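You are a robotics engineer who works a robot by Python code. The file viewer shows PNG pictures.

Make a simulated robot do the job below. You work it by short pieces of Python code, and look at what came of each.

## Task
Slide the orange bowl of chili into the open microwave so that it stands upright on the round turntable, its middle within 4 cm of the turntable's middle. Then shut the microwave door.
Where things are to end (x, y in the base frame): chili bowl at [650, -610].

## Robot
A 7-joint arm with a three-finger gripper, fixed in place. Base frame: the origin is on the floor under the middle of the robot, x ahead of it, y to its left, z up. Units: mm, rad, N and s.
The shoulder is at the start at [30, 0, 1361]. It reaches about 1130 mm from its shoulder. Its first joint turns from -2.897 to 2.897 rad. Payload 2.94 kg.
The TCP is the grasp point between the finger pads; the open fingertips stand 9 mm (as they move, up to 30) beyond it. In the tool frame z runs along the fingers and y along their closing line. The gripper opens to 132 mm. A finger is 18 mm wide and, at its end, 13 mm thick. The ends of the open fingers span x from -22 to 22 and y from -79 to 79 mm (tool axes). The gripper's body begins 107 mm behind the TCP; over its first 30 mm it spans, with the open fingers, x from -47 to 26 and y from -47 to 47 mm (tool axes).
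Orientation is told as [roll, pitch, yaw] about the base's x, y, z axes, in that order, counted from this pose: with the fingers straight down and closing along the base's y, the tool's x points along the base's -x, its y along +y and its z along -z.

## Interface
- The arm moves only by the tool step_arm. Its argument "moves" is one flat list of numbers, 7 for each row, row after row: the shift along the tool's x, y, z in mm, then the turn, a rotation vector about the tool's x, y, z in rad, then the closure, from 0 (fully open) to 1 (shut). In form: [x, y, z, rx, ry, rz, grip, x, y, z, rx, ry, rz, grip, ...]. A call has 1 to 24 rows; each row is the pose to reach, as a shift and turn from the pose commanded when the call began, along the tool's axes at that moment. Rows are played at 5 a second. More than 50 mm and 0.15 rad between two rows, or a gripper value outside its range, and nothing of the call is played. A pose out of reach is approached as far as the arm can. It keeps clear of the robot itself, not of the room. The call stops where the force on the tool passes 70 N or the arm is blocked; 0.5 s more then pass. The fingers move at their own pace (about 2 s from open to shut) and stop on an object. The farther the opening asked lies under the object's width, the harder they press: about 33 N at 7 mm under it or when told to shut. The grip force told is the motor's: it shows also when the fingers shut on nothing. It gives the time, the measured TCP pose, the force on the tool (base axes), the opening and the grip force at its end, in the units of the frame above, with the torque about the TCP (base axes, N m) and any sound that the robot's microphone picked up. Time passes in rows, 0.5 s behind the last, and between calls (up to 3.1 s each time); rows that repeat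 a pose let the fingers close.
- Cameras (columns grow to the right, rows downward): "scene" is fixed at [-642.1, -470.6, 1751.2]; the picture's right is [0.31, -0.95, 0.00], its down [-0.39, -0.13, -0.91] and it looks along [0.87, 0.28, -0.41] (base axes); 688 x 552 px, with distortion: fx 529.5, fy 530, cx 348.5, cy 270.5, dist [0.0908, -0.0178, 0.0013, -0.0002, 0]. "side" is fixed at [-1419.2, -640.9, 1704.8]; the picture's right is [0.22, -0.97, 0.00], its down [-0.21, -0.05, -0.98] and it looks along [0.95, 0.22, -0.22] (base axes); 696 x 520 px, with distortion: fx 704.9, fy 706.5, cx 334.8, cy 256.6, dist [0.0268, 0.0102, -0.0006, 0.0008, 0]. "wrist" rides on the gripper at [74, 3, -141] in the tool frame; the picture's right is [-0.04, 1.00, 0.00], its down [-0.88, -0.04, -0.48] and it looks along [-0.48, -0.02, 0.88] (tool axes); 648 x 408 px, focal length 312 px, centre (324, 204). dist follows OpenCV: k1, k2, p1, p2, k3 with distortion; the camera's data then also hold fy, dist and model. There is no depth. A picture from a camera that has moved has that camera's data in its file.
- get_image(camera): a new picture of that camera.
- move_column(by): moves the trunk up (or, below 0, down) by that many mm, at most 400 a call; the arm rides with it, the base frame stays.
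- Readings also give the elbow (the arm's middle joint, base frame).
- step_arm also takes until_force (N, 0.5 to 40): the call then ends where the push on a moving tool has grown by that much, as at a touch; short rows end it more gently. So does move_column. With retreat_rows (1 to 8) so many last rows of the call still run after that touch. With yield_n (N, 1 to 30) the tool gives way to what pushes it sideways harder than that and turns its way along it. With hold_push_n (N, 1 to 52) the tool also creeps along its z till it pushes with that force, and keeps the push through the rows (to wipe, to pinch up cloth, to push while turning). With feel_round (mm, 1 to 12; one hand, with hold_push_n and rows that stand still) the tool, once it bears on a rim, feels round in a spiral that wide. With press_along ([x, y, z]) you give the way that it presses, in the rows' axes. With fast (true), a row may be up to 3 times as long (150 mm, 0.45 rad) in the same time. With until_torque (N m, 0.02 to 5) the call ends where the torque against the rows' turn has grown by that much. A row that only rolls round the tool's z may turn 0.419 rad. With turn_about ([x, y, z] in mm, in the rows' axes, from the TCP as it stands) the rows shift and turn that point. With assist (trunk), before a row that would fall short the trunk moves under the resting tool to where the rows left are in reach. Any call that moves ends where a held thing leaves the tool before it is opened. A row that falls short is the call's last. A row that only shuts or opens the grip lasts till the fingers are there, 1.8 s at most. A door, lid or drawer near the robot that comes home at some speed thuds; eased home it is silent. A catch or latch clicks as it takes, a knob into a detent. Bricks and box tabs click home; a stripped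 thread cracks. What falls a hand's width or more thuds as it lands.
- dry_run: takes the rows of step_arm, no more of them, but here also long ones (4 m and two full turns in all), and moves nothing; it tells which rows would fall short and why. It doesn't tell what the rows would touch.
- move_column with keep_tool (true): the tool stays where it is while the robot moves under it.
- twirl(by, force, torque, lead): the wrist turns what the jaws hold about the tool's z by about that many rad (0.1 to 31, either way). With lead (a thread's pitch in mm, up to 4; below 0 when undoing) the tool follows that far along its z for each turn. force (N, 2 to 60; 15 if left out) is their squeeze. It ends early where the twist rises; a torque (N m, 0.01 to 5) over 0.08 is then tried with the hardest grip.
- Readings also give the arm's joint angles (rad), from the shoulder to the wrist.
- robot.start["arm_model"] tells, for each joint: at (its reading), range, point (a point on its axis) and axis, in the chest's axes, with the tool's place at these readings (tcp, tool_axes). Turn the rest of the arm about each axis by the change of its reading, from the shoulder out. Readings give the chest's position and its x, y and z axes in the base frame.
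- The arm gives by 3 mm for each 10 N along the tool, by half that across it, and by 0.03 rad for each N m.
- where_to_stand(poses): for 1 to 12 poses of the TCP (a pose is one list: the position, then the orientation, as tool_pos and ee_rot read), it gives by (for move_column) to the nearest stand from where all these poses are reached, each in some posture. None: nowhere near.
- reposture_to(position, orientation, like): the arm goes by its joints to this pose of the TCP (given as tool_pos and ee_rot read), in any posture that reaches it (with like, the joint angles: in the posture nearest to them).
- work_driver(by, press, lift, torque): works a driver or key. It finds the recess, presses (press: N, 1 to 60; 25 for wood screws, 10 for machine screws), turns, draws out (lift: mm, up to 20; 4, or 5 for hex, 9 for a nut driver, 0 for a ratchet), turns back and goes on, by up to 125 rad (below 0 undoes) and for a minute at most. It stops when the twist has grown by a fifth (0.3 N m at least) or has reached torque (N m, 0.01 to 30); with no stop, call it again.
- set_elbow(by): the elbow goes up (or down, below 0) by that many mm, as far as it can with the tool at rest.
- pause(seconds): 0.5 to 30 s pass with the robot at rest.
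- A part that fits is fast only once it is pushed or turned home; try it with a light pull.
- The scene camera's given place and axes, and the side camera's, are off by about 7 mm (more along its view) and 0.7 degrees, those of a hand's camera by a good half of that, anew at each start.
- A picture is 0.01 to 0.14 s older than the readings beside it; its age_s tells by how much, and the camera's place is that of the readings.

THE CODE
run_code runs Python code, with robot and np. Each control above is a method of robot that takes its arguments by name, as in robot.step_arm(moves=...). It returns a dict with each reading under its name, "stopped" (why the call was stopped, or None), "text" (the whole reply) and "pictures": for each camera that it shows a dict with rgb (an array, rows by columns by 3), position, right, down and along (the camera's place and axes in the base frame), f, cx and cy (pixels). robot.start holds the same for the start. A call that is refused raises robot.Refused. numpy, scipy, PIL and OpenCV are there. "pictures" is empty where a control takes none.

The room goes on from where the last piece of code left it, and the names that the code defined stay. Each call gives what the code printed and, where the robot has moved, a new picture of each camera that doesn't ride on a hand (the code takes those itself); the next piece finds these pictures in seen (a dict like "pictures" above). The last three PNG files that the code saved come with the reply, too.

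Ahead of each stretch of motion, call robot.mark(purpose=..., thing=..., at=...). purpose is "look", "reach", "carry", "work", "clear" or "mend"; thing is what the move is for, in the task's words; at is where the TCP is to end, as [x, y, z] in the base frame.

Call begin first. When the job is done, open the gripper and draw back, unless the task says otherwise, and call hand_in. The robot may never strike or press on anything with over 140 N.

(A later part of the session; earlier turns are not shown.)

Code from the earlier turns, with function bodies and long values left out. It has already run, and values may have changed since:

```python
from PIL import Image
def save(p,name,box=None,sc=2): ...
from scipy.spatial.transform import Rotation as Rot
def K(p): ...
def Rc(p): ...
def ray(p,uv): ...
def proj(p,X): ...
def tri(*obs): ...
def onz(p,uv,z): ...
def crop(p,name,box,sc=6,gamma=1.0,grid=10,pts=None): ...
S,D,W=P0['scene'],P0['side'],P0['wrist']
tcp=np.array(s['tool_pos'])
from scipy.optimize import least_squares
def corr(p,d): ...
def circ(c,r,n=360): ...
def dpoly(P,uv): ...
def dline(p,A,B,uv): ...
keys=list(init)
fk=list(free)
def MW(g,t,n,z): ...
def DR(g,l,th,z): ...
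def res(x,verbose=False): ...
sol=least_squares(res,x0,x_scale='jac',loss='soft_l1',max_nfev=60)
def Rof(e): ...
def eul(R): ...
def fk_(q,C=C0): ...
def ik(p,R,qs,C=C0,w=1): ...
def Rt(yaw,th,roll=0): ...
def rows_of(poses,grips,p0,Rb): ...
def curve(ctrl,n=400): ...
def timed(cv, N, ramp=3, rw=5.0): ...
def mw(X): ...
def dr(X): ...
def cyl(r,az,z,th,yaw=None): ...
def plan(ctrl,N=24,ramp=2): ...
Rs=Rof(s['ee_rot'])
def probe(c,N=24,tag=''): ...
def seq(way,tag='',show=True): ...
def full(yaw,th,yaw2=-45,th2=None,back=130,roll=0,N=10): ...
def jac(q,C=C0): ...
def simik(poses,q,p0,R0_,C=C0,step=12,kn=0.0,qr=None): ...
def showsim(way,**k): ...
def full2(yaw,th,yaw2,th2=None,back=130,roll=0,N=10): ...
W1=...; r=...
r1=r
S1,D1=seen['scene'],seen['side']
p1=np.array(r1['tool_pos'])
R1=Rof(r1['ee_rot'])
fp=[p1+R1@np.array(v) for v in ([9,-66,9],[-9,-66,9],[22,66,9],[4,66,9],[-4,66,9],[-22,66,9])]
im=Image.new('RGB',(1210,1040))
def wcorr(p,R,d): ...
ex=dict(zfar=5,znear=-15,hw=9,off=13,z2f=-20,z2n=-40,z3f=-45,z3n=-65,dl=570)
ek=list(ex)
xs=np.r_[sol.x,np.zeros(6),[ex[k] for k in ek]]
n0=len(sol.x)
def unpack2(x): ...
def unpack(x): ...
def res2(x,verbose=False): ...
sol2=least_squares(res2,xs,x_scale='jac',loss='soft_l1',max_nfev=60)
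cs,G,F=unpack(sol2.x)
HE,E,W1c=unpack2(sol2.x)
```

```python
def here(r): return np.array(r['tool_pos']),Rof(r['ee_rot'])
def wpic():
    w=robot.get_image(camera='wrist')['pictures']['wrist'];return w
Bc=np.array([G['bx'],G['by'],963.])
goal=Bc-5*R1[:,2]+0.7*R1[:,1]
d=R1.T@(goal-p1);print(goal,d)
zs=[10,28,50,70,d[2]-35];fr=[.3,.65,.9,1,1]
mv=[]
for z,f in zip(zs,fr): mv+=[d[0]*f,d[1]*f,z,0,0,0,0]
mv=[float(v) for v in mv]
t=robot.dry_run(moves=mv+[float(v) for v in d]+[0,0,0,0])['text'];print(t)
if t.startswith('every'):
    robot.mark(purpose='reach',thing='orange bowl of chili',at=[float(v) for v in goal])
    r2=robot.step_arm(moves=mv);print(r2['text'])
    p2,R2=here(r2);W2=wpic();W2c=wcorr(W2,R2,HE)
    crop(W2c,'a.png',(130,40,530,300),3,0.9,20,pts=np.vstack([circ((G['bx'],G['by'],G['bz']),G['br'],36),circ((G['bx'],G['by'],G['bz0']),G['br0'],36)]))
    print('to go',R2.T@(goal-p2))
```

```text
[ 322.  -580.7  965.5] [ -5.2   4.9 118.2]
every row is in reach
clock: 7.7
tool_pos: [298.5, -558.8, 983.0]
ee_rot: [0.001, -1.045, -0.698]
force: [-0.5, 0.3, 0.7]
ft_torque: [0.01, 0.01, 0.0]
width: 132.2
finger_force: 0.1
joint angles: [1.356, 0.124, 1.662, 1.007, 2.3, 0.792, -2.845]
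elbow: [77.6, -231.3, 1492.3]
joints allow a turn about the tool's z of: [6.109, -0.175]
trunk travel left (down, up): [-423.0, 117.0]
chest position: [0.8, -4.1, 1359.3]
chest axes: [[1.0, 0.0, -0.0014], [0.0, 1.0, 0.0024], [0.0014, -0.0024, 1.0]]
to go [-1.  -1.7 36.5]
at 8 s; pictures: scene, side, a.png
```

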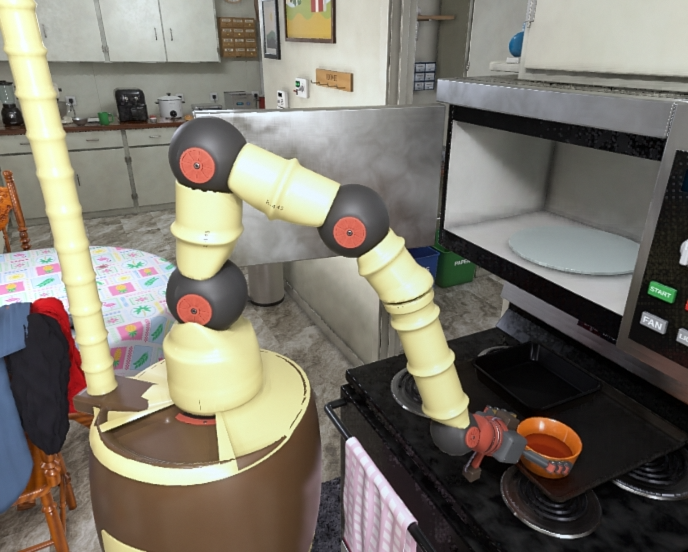

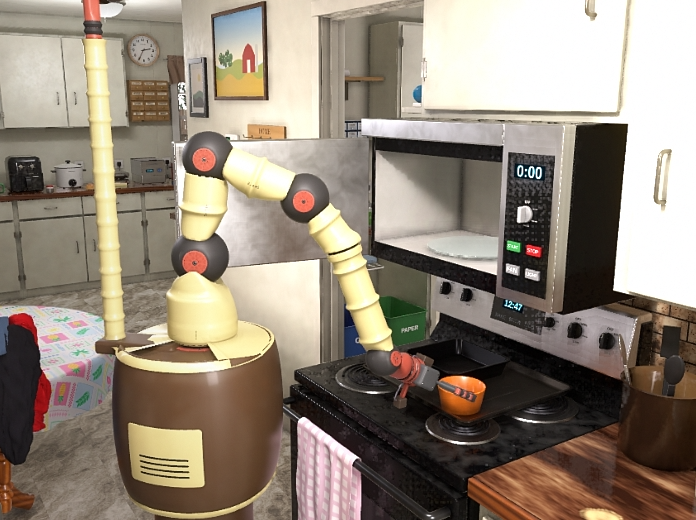

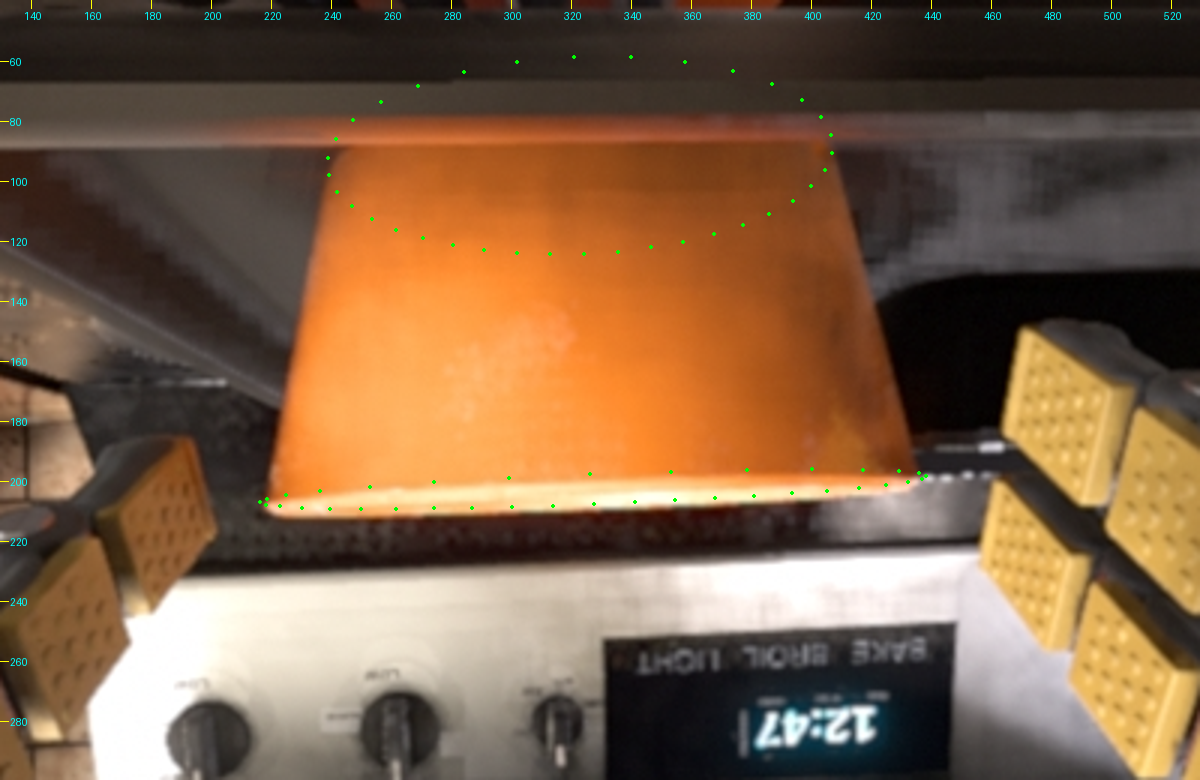

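```python
mv=[-1.5,-1.5,14,0,0,0,0, -3,-2.2,29,0,0,0,0, -3.3,-2.2,38,0,0,0,0, -3.3,-2.2,38,0,0,0,0.3, -3.3,-2.2,38,0,0,0,0.3]
r3=robot.step_arm(moves=mv);print(r3['text'])
p3,R3=here(r3);W3=wpic();W3c=wcorr(W3,R3,HE)
crop(W3c,'a.png',(130,40,530,320),3,0.9,20,pts=np.vstack([circ((G['bx'],G['by'],G['bz']),G['br'],36),circ((G['bx'],G['by'],G['bz0']),G['br0'],36)]))
S3=robot.get_image(camera='scene')['pictures']['scene'];D3=robot.get_image(camera='side')['pictures']['side']
crop(S3,'b.png',(450,380,610,510),7,0.6);crop(D3,'c.png',(385,335,515,430),8,0.6)
```

```text
clock: 10.0
tool_pos: [323.5, -582.7, 966.3]
ee_rot: [0.0, -1.045, -0.697]
force: [0.1, -0.3, 0.4]
mean force: [-0.45, -0.04, 1.05]
ft_torque: [0.01, -0.02, 0.02]
width: 121.6
finger_force: 33.0
joint angles: [1.312, 0.26, 1.602, 0.915, 2.34, 0.77, -2.843]
elbow: [99.1, -252.7, 1471.7]
joints allow a turn about the tool's z of: [6.109, -0.175]
trunk travel left (down, up): [-423.0, 117.0]
chest position: [2.2, -3.1, 1361.6]
chest axes: [[1.0, 0.0, -0.0017], [0.0, 1.0, 0.0028], [0.0017, -0.0028, 1.0]]
at 10 s; pictures: scene, side, a.png, b.png, c.png
```

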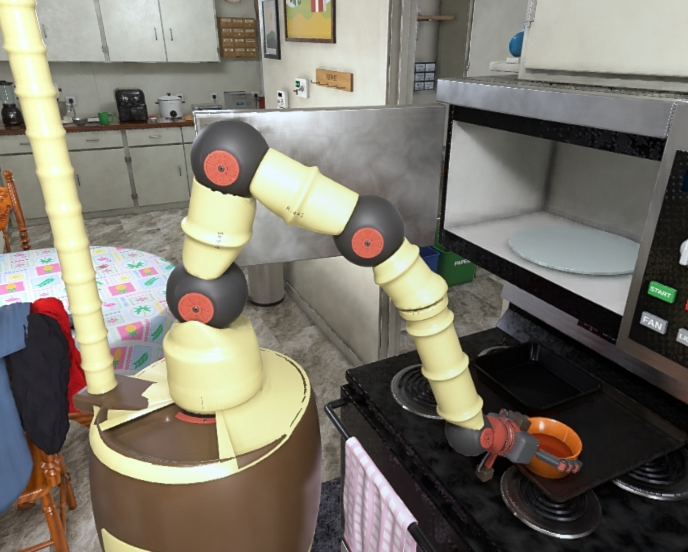

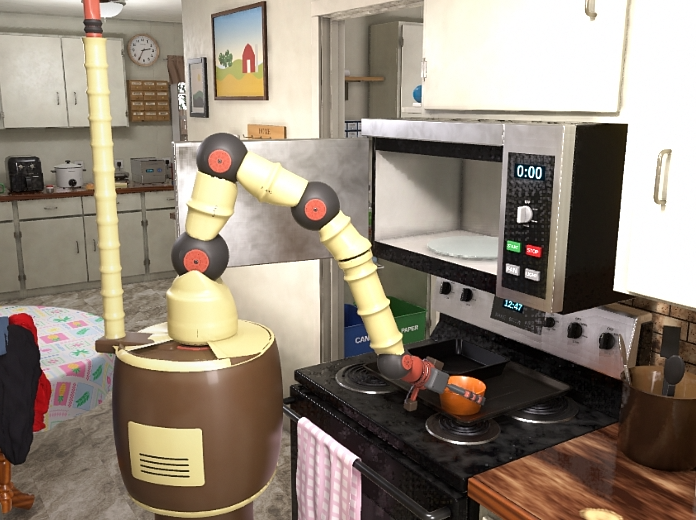

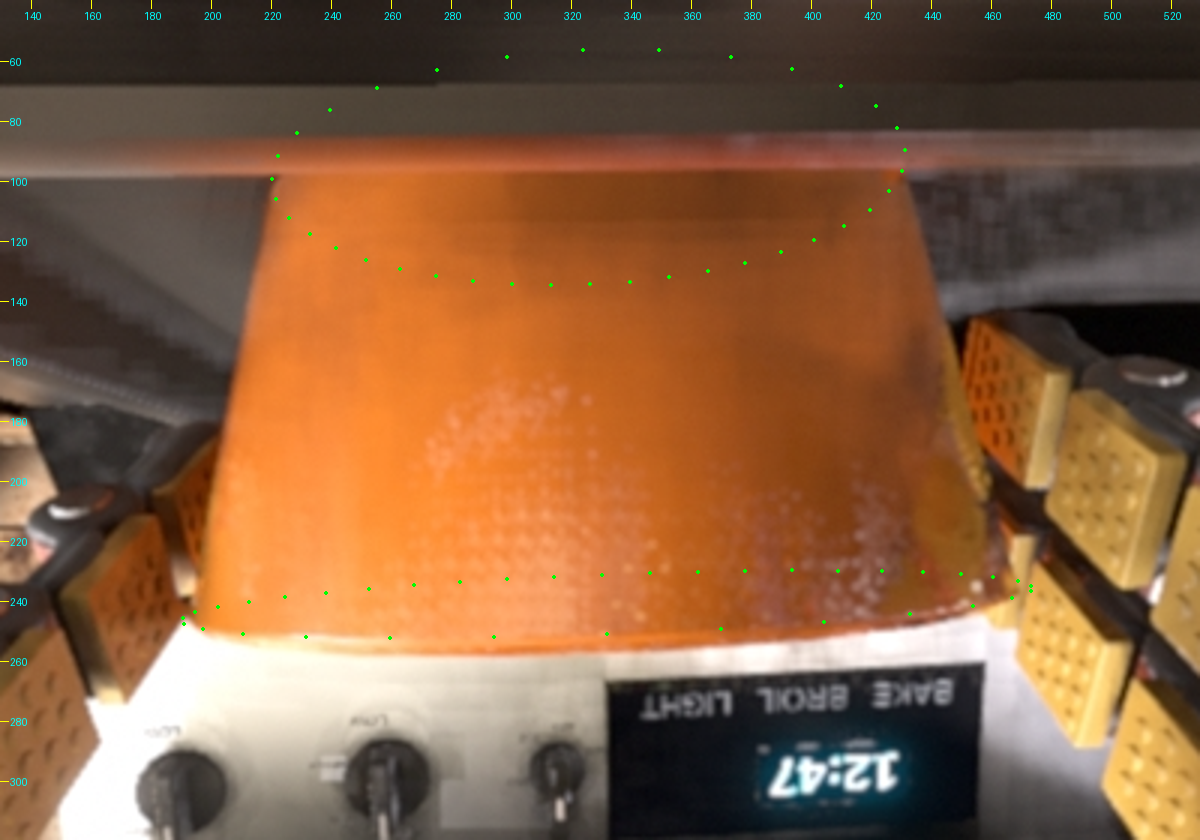

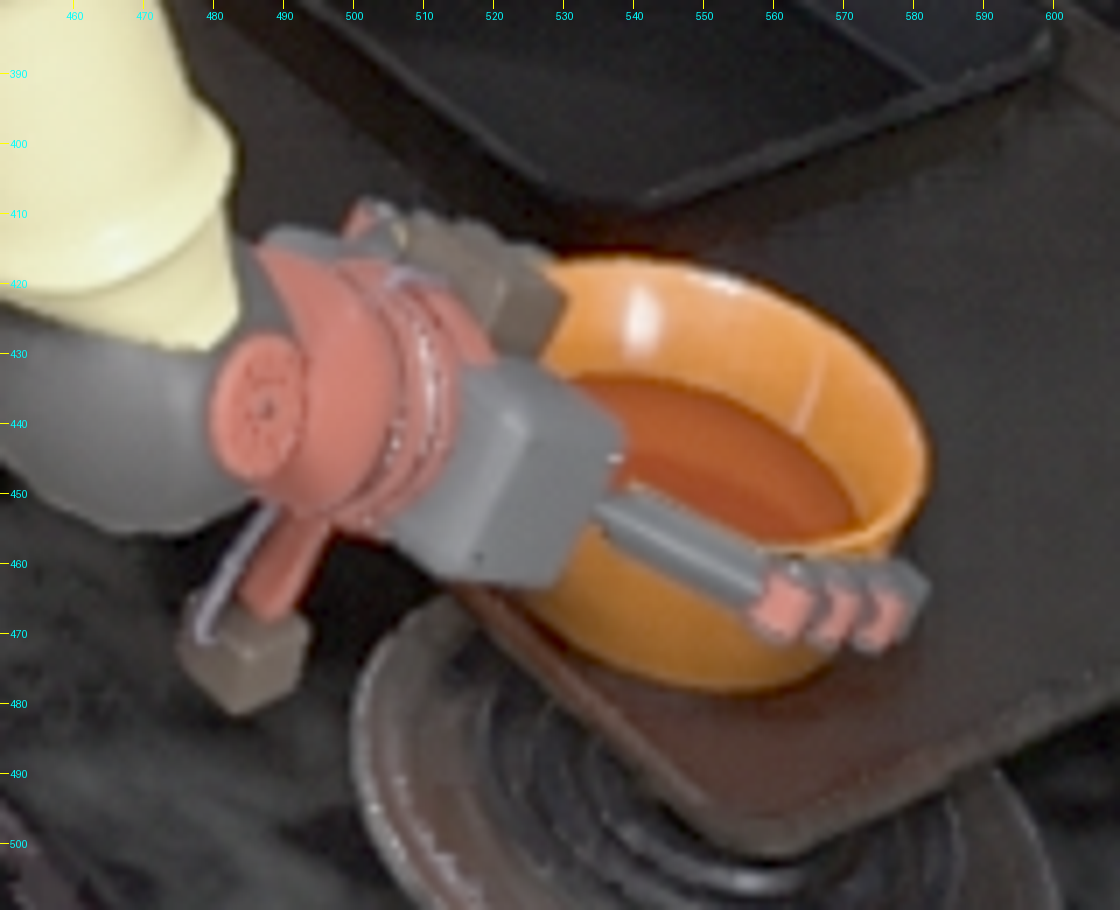

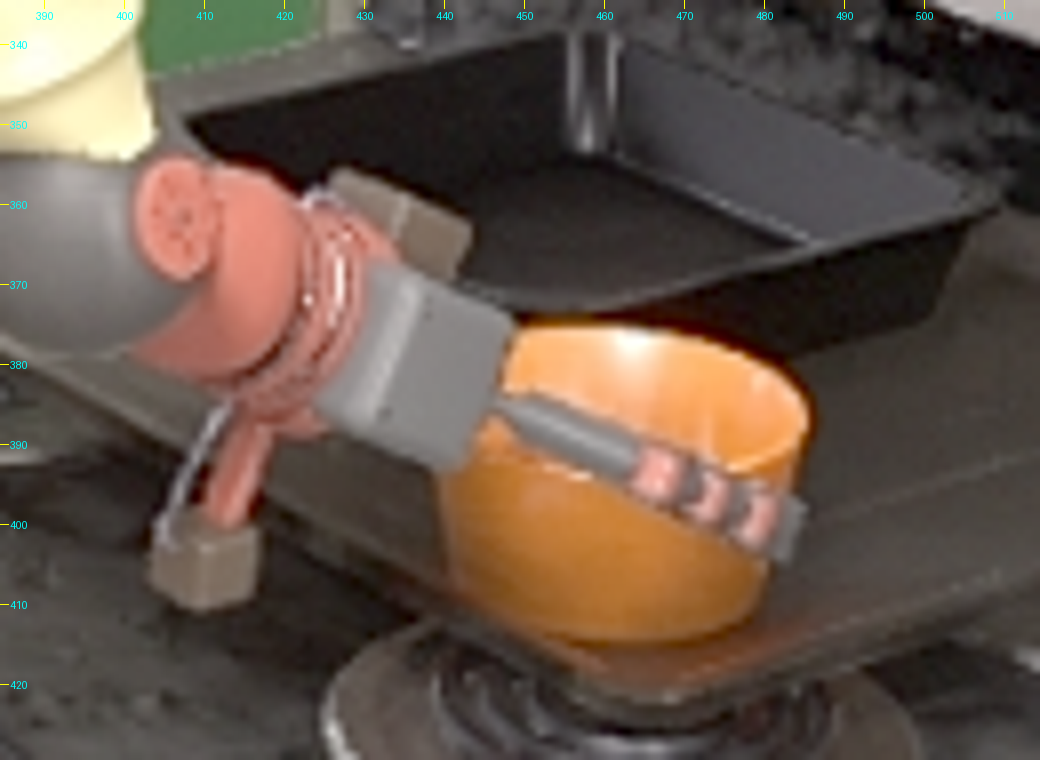

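```python
def mwp(t,n,z): return MW(G,t,n,z)
GR=0.3
print(mw(p3), mw(np.array([G['tx'],G['ty'],G['tz']])))
nin=np.array([np.cos(G['yaw']),np.sin(G['yaw']),0])
off=[(4,0),(13,0),(27,2),(43,5),(55,8),(60,9)]
poses=[(p3+[0,0,a]-b*nin,R3) for a,b in off]
robot.mark(purpose='carry',thing='orange bowl of chili',at=[646.,-607.,1333.])
r4=robot.step_arm(moves=rows_of(poses,[GR]*len(poses),p3,R3));print(r4['text'])
p4,R4=here(r4);W4=wpic()
im=np.vstack([W3['rgb'][20:300,130:530],W4['rgb'][20:300,130:530]]);save(im,'a.png',sc=2)
S4=robot.get_image(camera='scene')['pictures']['scene'];D4=robot.get_image(camera='side')['pictures']['side']
crop(S4,'b.png',(450,360,610,490),7,0.6);crop(D4,'c.png',(385,315,515,425),8,0.6)
```

```text
[482.7 -66.9 966.3] [ 272.2  178.1 1286.4]
clock: 11.6
tool_pos: [318.4, -575.7, 1026.5]
ee_rot: [0.001, -1.043, -0.698]
force: [0.0, -0.3, -3.7]
ft_torque: [-0.01, 0.03, 0.03]
width: 121.6
finger_force: 33.7
joint angles: [1.323, 0.063, 1.595, 1.068, 2.285, 0.737, -2.782]
elbow: [84.4, -225.5, 1524.3]
joints allow a turn about the tool's z of: [6.109, -0.175]
trunk travel left (down, up): [-423.0, 117.0]
chest position: [2.3, -3.3, 1361.5]
chest axes: [[1.0, 0.0, -0.0018], [0.0, 1.0, 0.003], [0.0018, -0.003, 1.0]]
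at 12 s; pictures: scene, side, a.png, b.png, c.png
```

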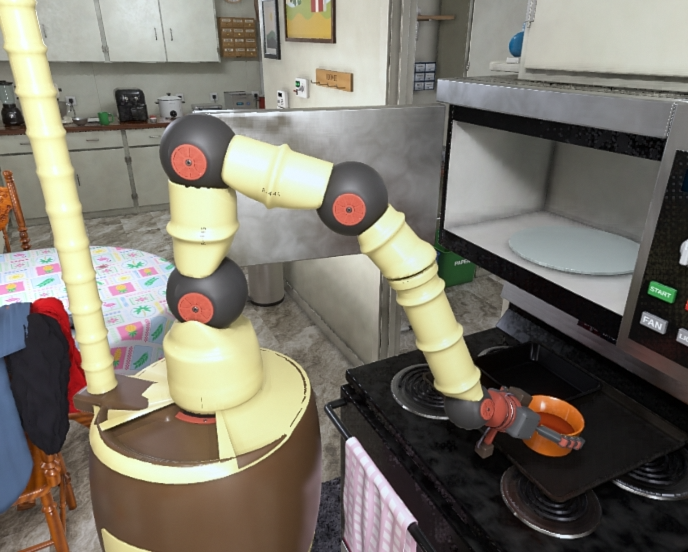

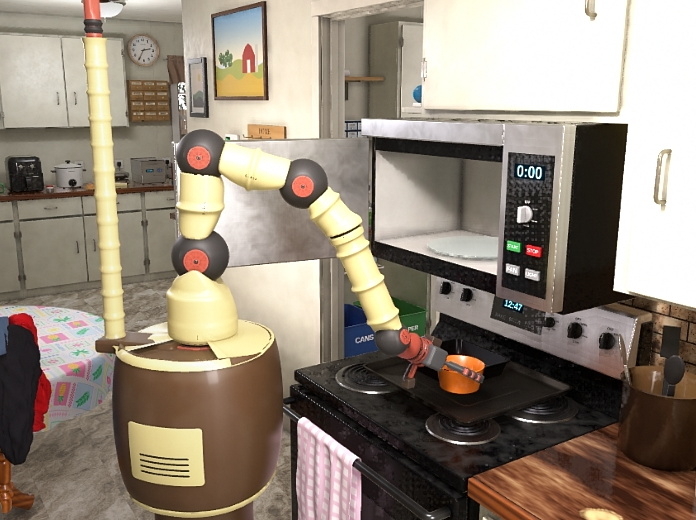

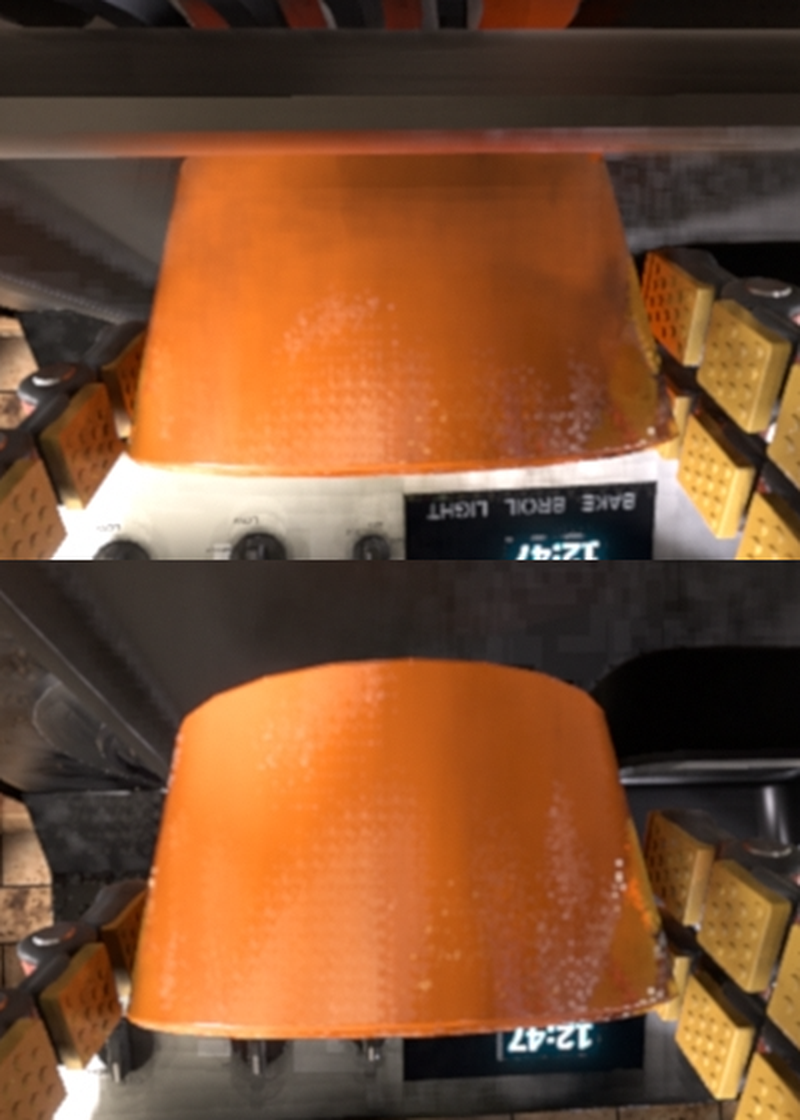

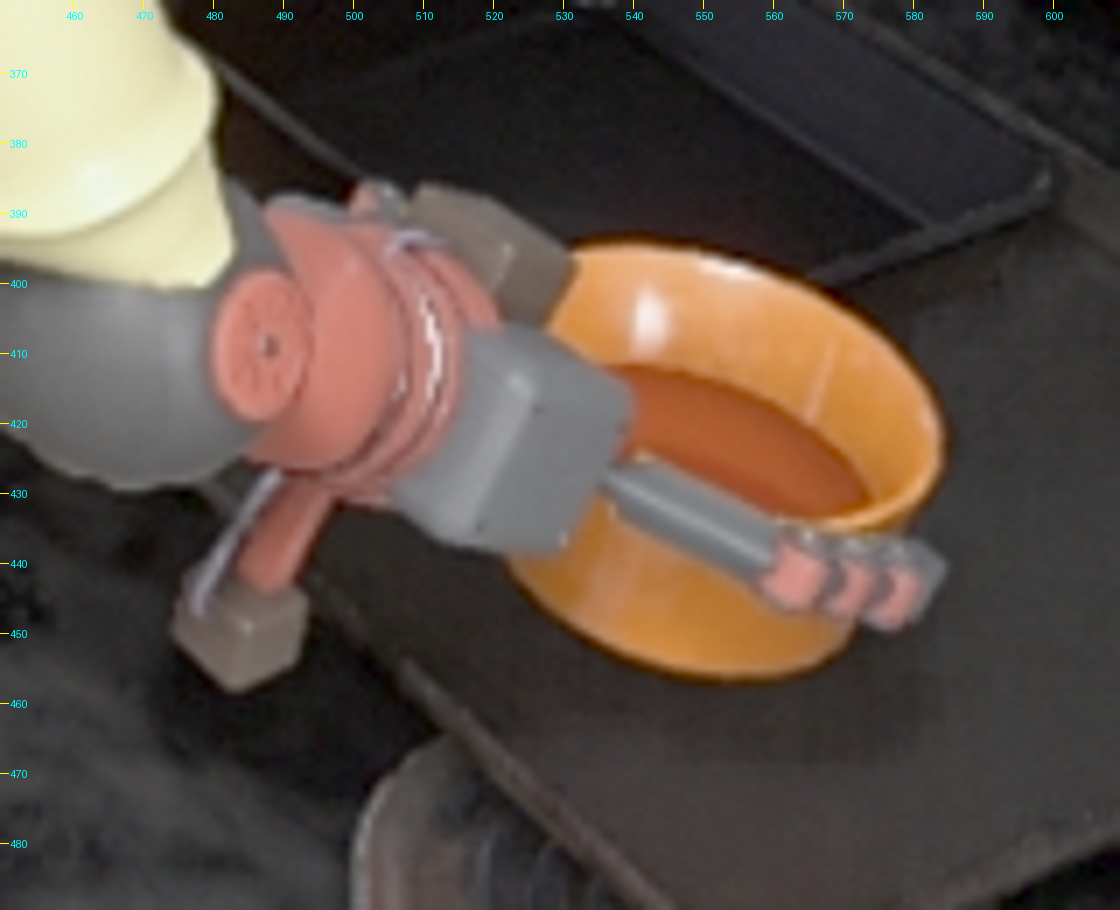

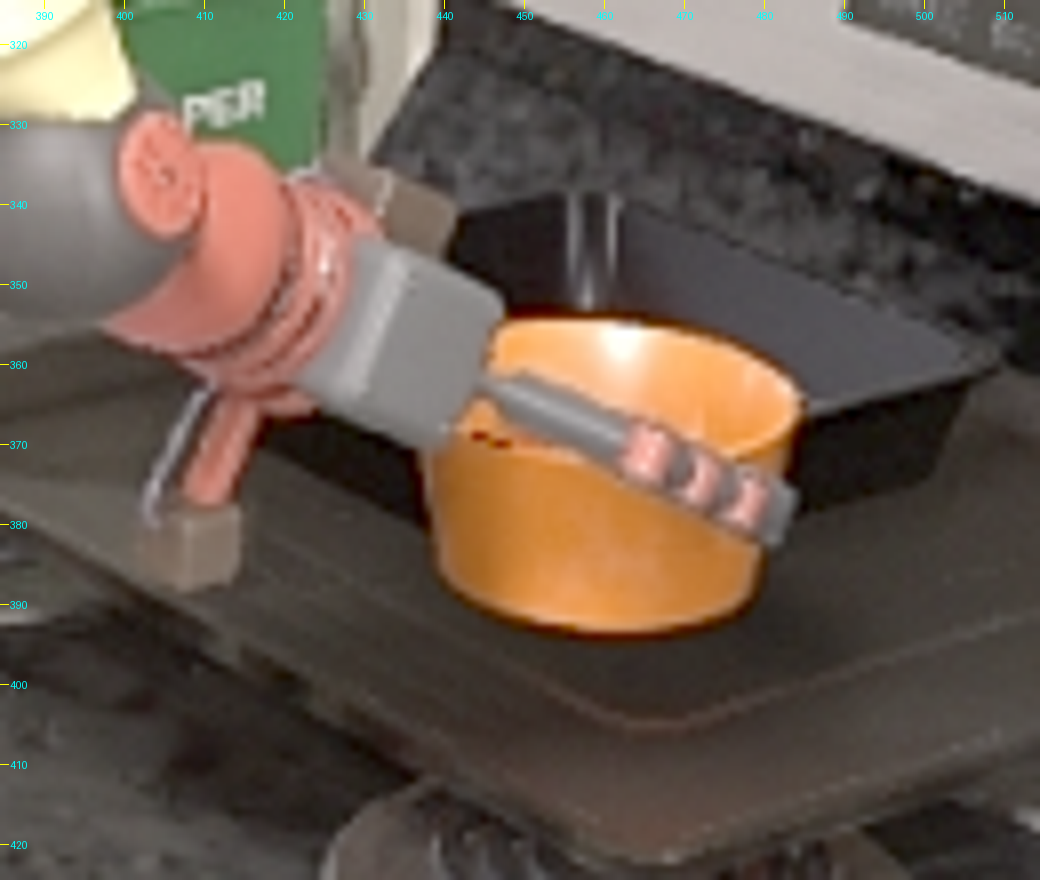

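```python
YAW2=-28
e4=r4['ee_rot'];th4=90+np.degrees(e4[1]);y4=np.degrees(e4[2]);print(th4,y4)
h2=np.array([np.cos(np.radians(YAW2)),np.sin(np.radians(YAW2)),0])
tgt=np.array([647.,-608.5,1350.])-4*h2
m4=mw(p4)
c=[[*p4,y4,th4],[*mwp(m4[0]-3,-100,1090),y4+1,th4],[*mwp(450,-150,1230),-34,th4],[*mwp(395,-150,1372),-29,th4],[*mwp(345,-60,1364),YAW2,th4],[*mwp(300,90,1354),YAW2,th4],[*tgt,YAW2,th4]]
T,poses=plan(c,24,3)
print(np.linalg.norm(np.diff(np.vstack([p4,T[:,:3]]),axis=0),axis=1))
sim=simik(poses,np.array(r4['joint angles']),fk_(np.array(r4['joint angles']))[0],R4)
for (p,R),(q,e,J) in zip(poses,sim):
    m=mw(p);fr=mw(p+R@[0,-85,-30]);print(m,'front',round(m[1]+66),'bottom',round(m[2]-46),'rfinger',fr[:2],'wrist',np.round(mw(J[5])),'elbow',np.round(mw(J[3])),np.round(q*57.3))
mv=rows_of(poses,[GR]*24,p4,R4)
print(robot.dry_run(moves=mv)['text'])
```

```text
30.24050196785514 -39.99245410013146
[ 8.2 16.4 24.6 32.8 32.8 32.8 32.8 32.8 32.8 32.8 32.7 32.6 32.3 32.7 32.8 32.8 32.8 32.8 32.8 32.8 32.8 24.6 16.4  8.2]
[ 480.9  -78.4 1034.1] front -12 bottom 988 rfinger [567.9 -96.6] wrist [ 502. -309. 1169.] elbow [ 396. -487. 1528.] [  76.    3.   91.   62.  131.   42. -159.]
[ 479.8  -84.2 1049.4] front -18 bottom 1003 rfinger [ 566.9 -102. ] wrist [ 502. -315. 1184.] elbow [ 393. -496. 1542.] [  76.   -0.   91.   65.  129.   42. -158.]
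[ 477.4  -92.8 1072.4] front -27 bottom 1026 rfinger [ 564.7 -109.7] wrist [ 502. -323. 1207.] elbow [ 388. -508. 1561.] [  77.   -4.   90.   69.  127.   41. -156.]
[ 473.2 -103.7 1103. ] front -38 bottom 1057 rfinger [ 560.7 -119.4] wrist [ 501. -334. 1238.] elbow [ 380. -525. 1586.] [  77.   -9.   88.   74.  124.   41. -154.]
[ 467.9 -114.  1133.6] front -48 bottom 1088 rfinger [ 555.6 -128.3] wrist [ 499. -343. 1269.] elbow [ 371. -542. 1610.] [  78.  -14.   86.   79.  121.   41. -151.]
[ 461.5 -123.5 1164.4] front -58 bottom 1118 rfinger [ 549.4 -136.3] wrist [ 497. -352. 1299.] elbow [ 361. -560. 1632.] [  78.  -18.   83.   84.  117.   40. -148.]
[ 454.1 -132.  1195.2] front -66 bottom 1149 rfinger [ 542.3 -143.1] wrist [ 493. -360. 1330.] elbow [ 350. -578. 1653.] [  78.  -21.   79.   89.  113.   40. -144.]
[ 445.8 -139.  1226.1] front -73 bottom 1180 rfinger [ 534.2 -148.5] wrist [ 489. -366. 1361.] elbow [ 338. -595. 1673.] [  78.  -24.   76.   93.  109.   40. -141.]
[ 436.4 -144.1 1257.1] front -78 bottom 1211 rfinger [ 525.  -151.8] wrist [ 484. -371. 1392.] elbow [ 327. -612. 1690.] [  78.  -26.   71.   97.  105.   39. -136.]
[ 425.7 -146.5 1287.9] front -81 bottom 1242 rfinger [ 514.3 -152.5] wrist [ 478. -372. 1423.] elbow [ 315. -628. 1706.] [  77.  -28.   67.   99.  101.   39. -132.]
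[ 412.9 -144.9 1318.1] front -79 bottom 1272 rfinger [ 501.7 -149.2] wrist [ 470. -369. 1453.] elbow [ 305. -642. 1719.] [  76.  -29.   63.  101.   98.   38. -127.]
[ 397.2 -136.1 1345.2] front -70 bottom 1299 rfinger [ 486.  -138.7] wrist [ 458. -359. 1480.] elbow [ 298. -650. 1729.] [  74.  -29.   59.  102.   95.   37. -122.]
[ 378.8 -115.3 1361.7] front -49 bottom 1316 rfinger [ 467.7 -116.5] wrist [ 443. -338. 1497.] elbow [ 298. -645. 1734.] [  70.  -27.   57.  101.   94.   35. -119.]
[ 362.9  -87.  1365.4] front -21 bottom 1319 rfinger [451.7 -87.6] wrist [ 429. -309. 1500.] elbow [ 301. -628. 1732.] [  67.  -24.   57.   98.   95.   33. -118.]
[ 349.7  -57.  1364.2] front 9 bottom 1318 rfinger [438.5 -57.3] wrist [ 416. -279. 1499.] elbow [ 305. -606. 1728.] [  64.  -21.   56.   94.   96.   30. -117.]
[ 338.   -26.4 1362. ] front 40 bottom 1316 rfinger [426.9 -26.6] wrist [ 405. -248. 1497.] elbow [ 308. -582. 1723.] [  61.  -17.   56.   90.   97.   28. -116.]
[ 327.3    4.5 1359.9] front 70 bottom 1314 rfinger [416.2   4.4] wrist [ 395. -217. 1495.] elbow [ 310. -558. 1716.] [  59.  -13.   55.   85.   98.   27. -115.]
[ 317.1   35.6 1357.8] front 102 bottom 1312 rfinger [406.   35.6] wrist [ 385. -186. 1493.] elbow [ 311. -532. 1709.] [  57.   -8.   54.   81.   98.   25. -114.]
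[ 307.2   66.7 1355.9] front 133 bottom 1310 rfinger [396.1  66.8] wrist [ 375. -155. 1491.] elbow [ 311. -506. 1701.] [  55.   -3.   52.   78.   97.   24. -112.]
[ 297.5   98.  1354. ] front 164 bottom 1308 rfinger [386.3  98.1] wrist [ 365. -123. 1489.] elbow [ 310. -481. 1693.] [  54.    2.   49.   74.   96.   22. -110.]
[ 287.8  129.3 1352.3] front 195 bottom 1306 rfinger [376.6 129.4] wrist [ 356.  -92. 1487.] elbow [ 308. -455. 1684.] [  52.    8.   46.   71.   94.   21. -107.]
[ 280.5  152.8 1351.1] front 219 bottom 1305 rfinger [369.4 152.8] wrist [ 348.  -69. 1486.] elbow [ 307. -435. 1676.] [  51.   12.   43.   68.   92.   20. -104.]
[ 275.7  168.4 1350.4] front 234 bottom 1304 rfinger [364.6 168.5] wrist [ 343.  -53. 1485.] elbow [ 305. -422. 1671.] [  51.   15.   40.   67.   90.   20. -102.]
[ 273.3  176.2 1350. ] front 242 bottom 1304 rfinger [362.1 176.3] wrist [ 341.  -45. 1485.] elbow [ 305. -416. 1668.] [  51.   17.   39.   66.   89.   19. -101.]
every row is in reach
at 12 s; pictures: scene, side
```

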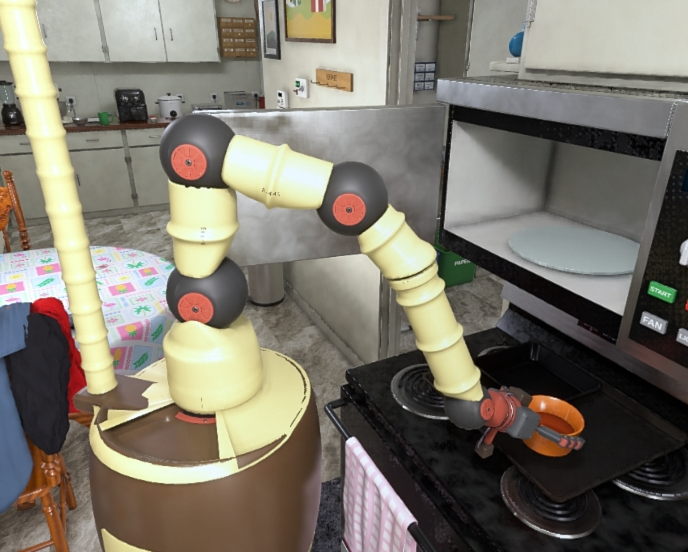

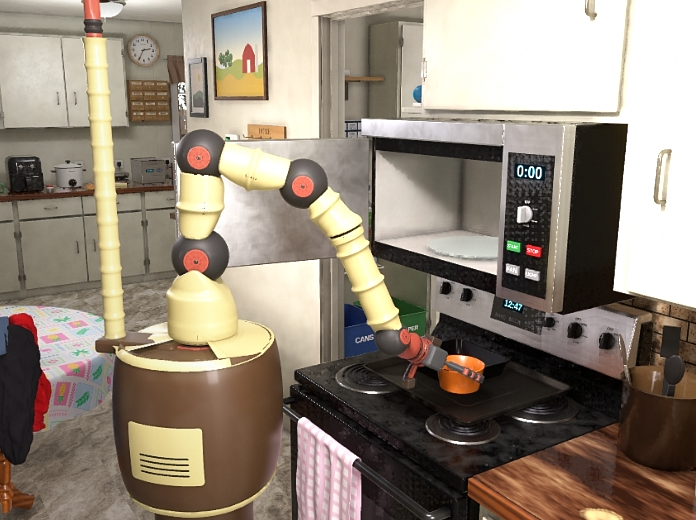

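```python
r5=robot.step_arm(moves=mv);print(r5['text'])
p5,R5=here(r5);W5=wpic();W5c=wcorr(W5,R5,HE)
TC=circ((G['tx'],G['ty'],G['tz']),G['tr'],48)
crop(W5c,'a.png',(0,0,648,408),2,1.0,40,pts=TC[(TC-W5c['position'])@W5c['along']>30])
S5=robot.get_image(camera='scene')['pictures']['scene'];D5=robot.get_image(camera='side')['pictures']['side']
crop(S5,'b.png',(440,110,660,300),5,0.9,20);crop(D5,'c.png',(365,135,525,275),7,0.9,20)
```

```text
clock: 17.6
tool_pos: [639.8, -608.6, 1353.3]
ee_rot: [-0.003, -1.046, -0.484]
force: [0.1, -0.2, -6.0]
ft_torque: [0.07, 0.0, -0.02]
width: 121.6
finger_force: 33.1
joint angles: [0.892, 0.218, 0.78, 1.107, 1.515, 0.347, -1.723]
elbow: [191.7, -201.0, 1667.3]
joints allow a turn about the tool's z of: [5.061, -2.094]
trunk travel left (down, up): [-423.0, 117.0]
chest position: [6.1, -5.3, 1360.5]
chest axes: [[1.0, 0.0, -0.0042], [0.0, 1.0, 0.0033], [0.0042, -0.0033, 1.0]]
at 18 s; pictures: scene, side, a.png, b.png, c.png
```

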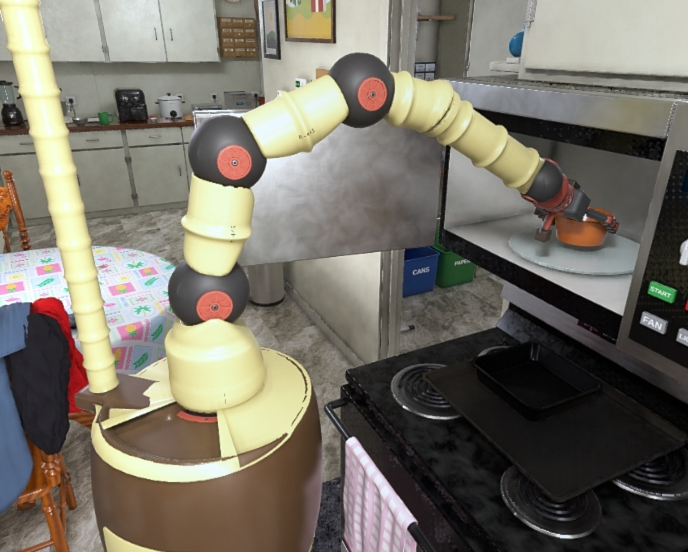

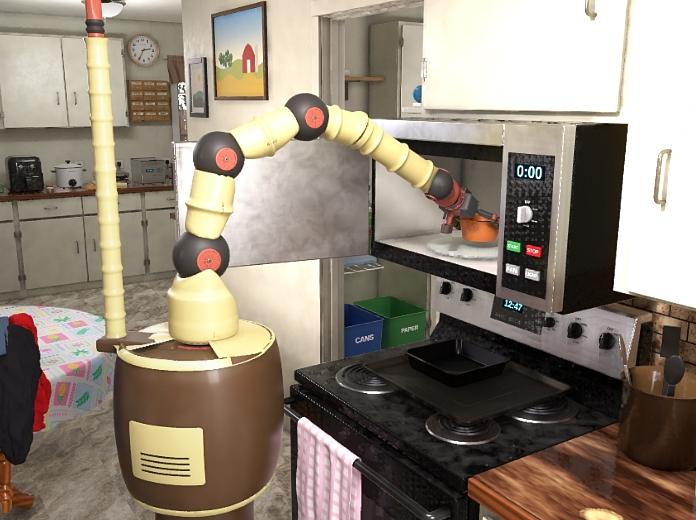

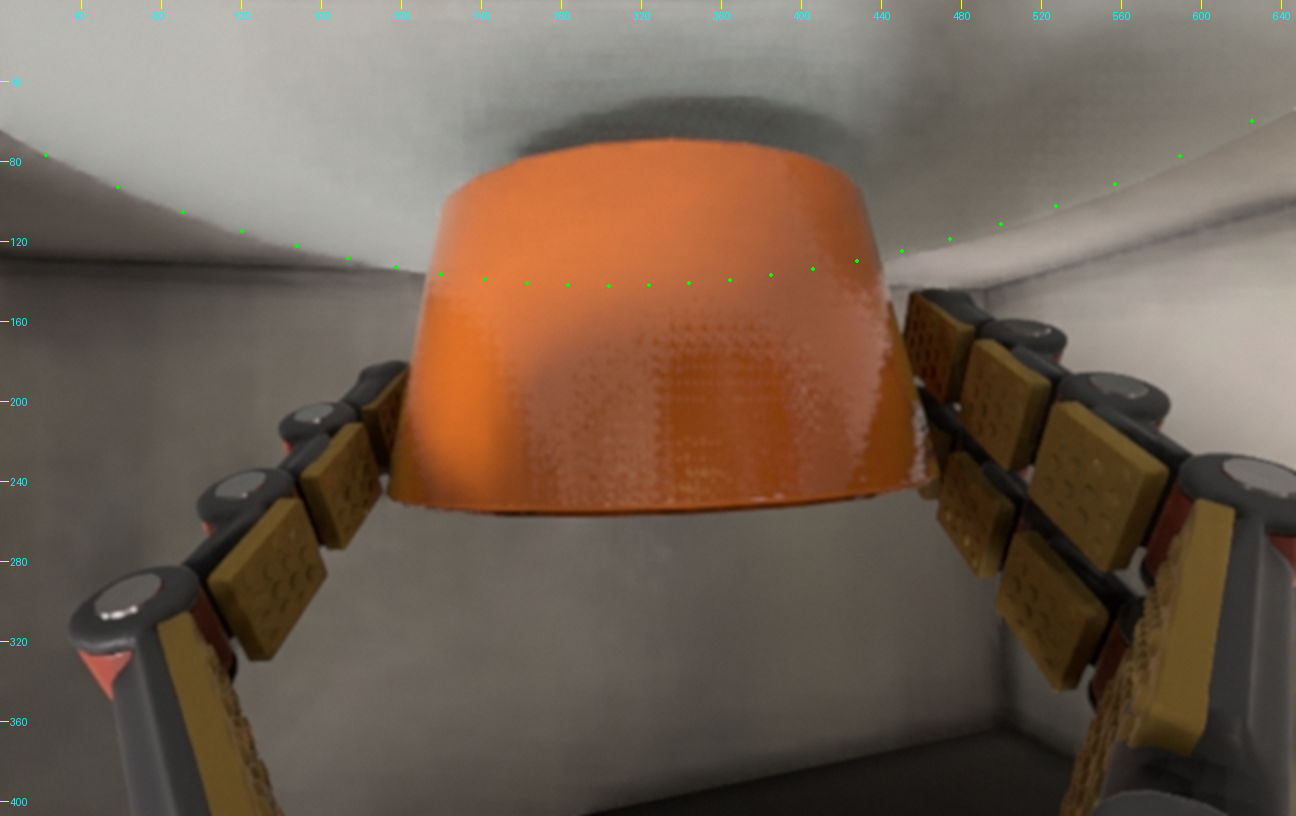

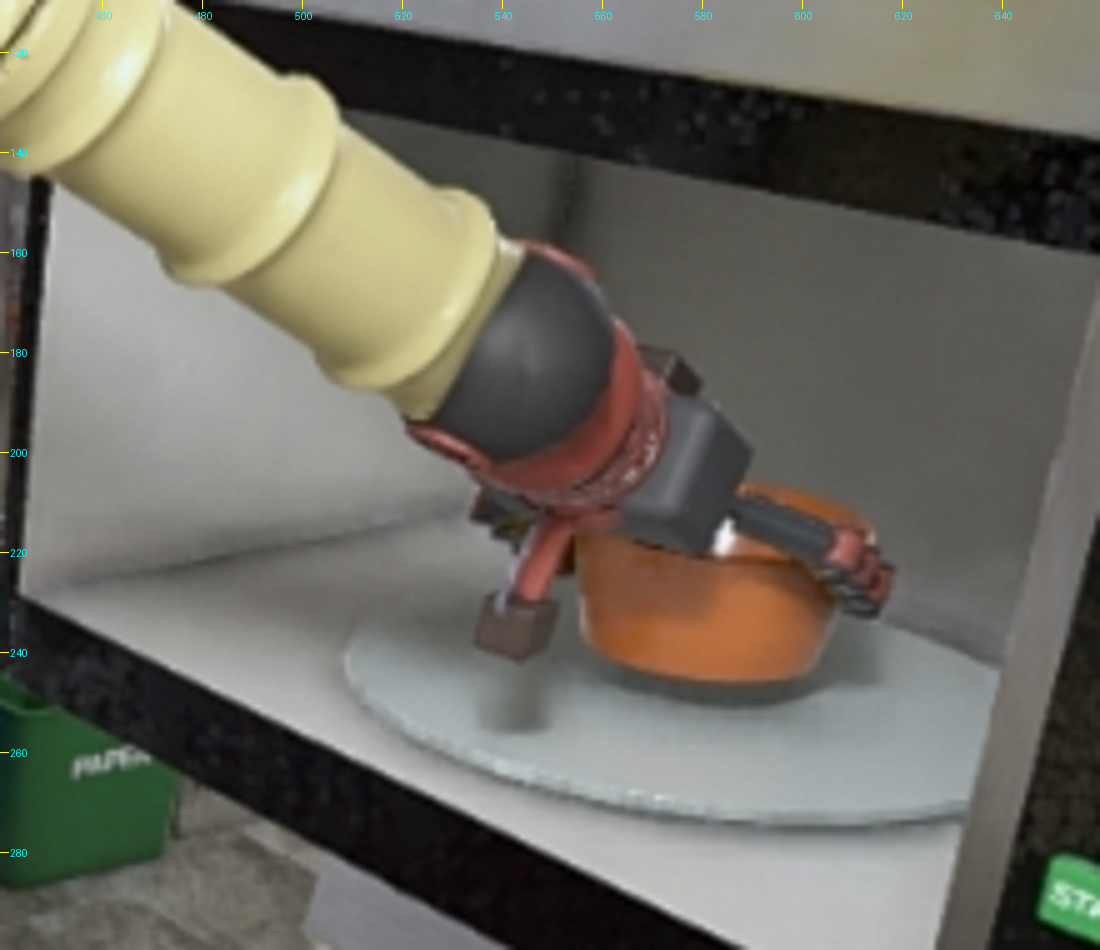

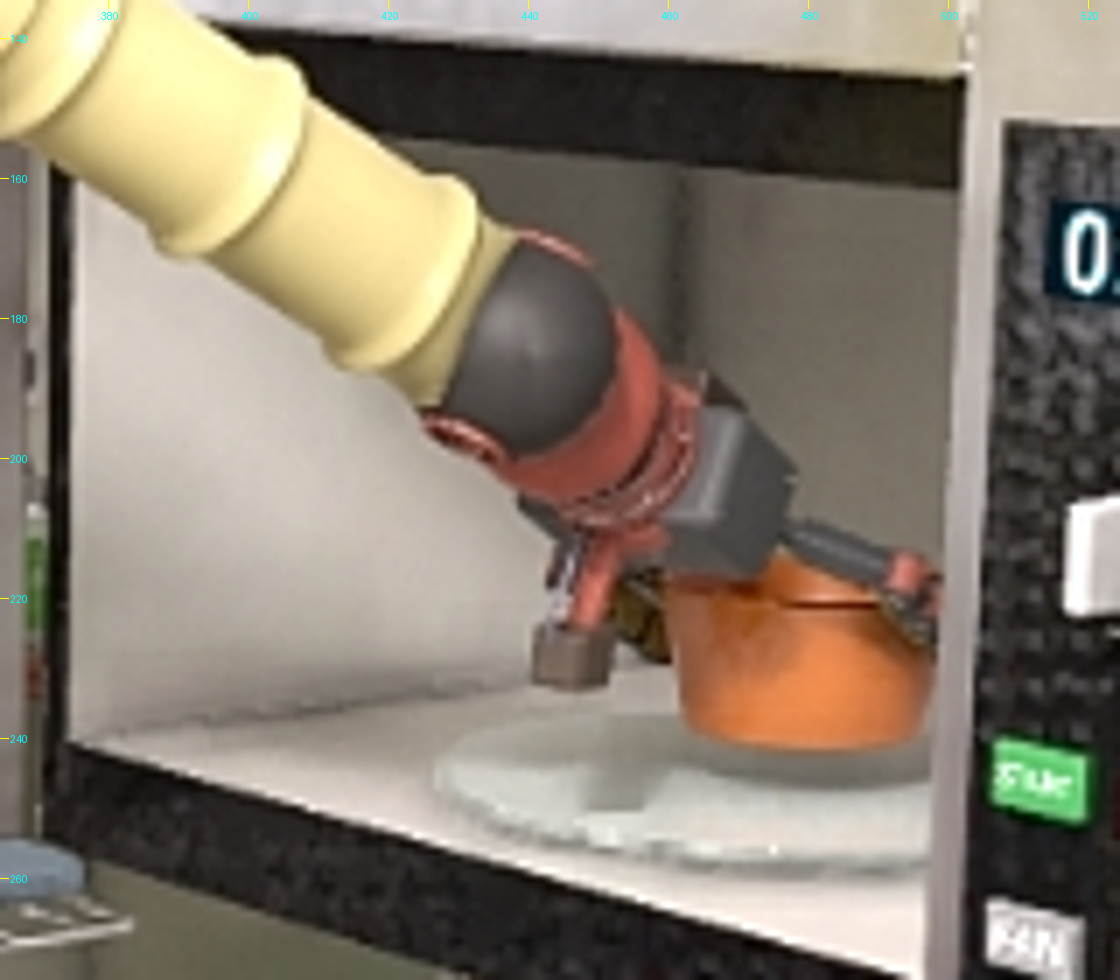

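```python
dz=[4,9,13,16]+list(np.arange(17.5,34,1.5));fr=[.3,.65,.9,1]+[1]*20
poses=[(p5+np.array([6*f,4*f,-z]),R5) for z,f in zip(dz,fr)]
r6=robot.step_arm(moves=rows_of(poses,[GR]*len(poses),p5,R5),until_force=4);print(r6['text'])
p6,R6=here(r6);W6=wpic()
save(np.vstack([W5['rgb'][20:300,130:530],W6['rgb'][20:300,130:530]]),'a.png',sc=2)
S6=robot.get_image(camera='scene')['pictures']['scene']
crop(S6,'b.png',(490,170,650,290),7,0.9,20)
```

```text
clock: 20.1
tool_pos: [646.4, -603.5, 1331.7]
ee_rot: [0.001, -1.047, -0.487]
force: [-0.6, -0.9, -2.3]
ft_torque: [0.09, 0.02, -0.03]
width: 121.6
finger_force: 33.2
joint angles: [0.88, 0.216, 0.85, 1.059, 1.578, 0.337, -1.78]
elbow: [198.9, -202.7, 1654.7]
joints allow a turn about the tool's z of: [5.061, -2.094]
trunk travel left (down, up): [-426.0, 114.0]
chest position: [5.8, -5.1, 1360.5]
chest axes: [[1.0, 0.0, -0.0041], [0.0, 1.0, 0.0032], [0.0041, -0.0032, 1.0]]
stopped in row 10: the force on the tool changed by as much as was asked; the commanded pose now lies on the row's line, as far along as the tool got
at 20 s; pictures: scene, side, a.png, b.png
```

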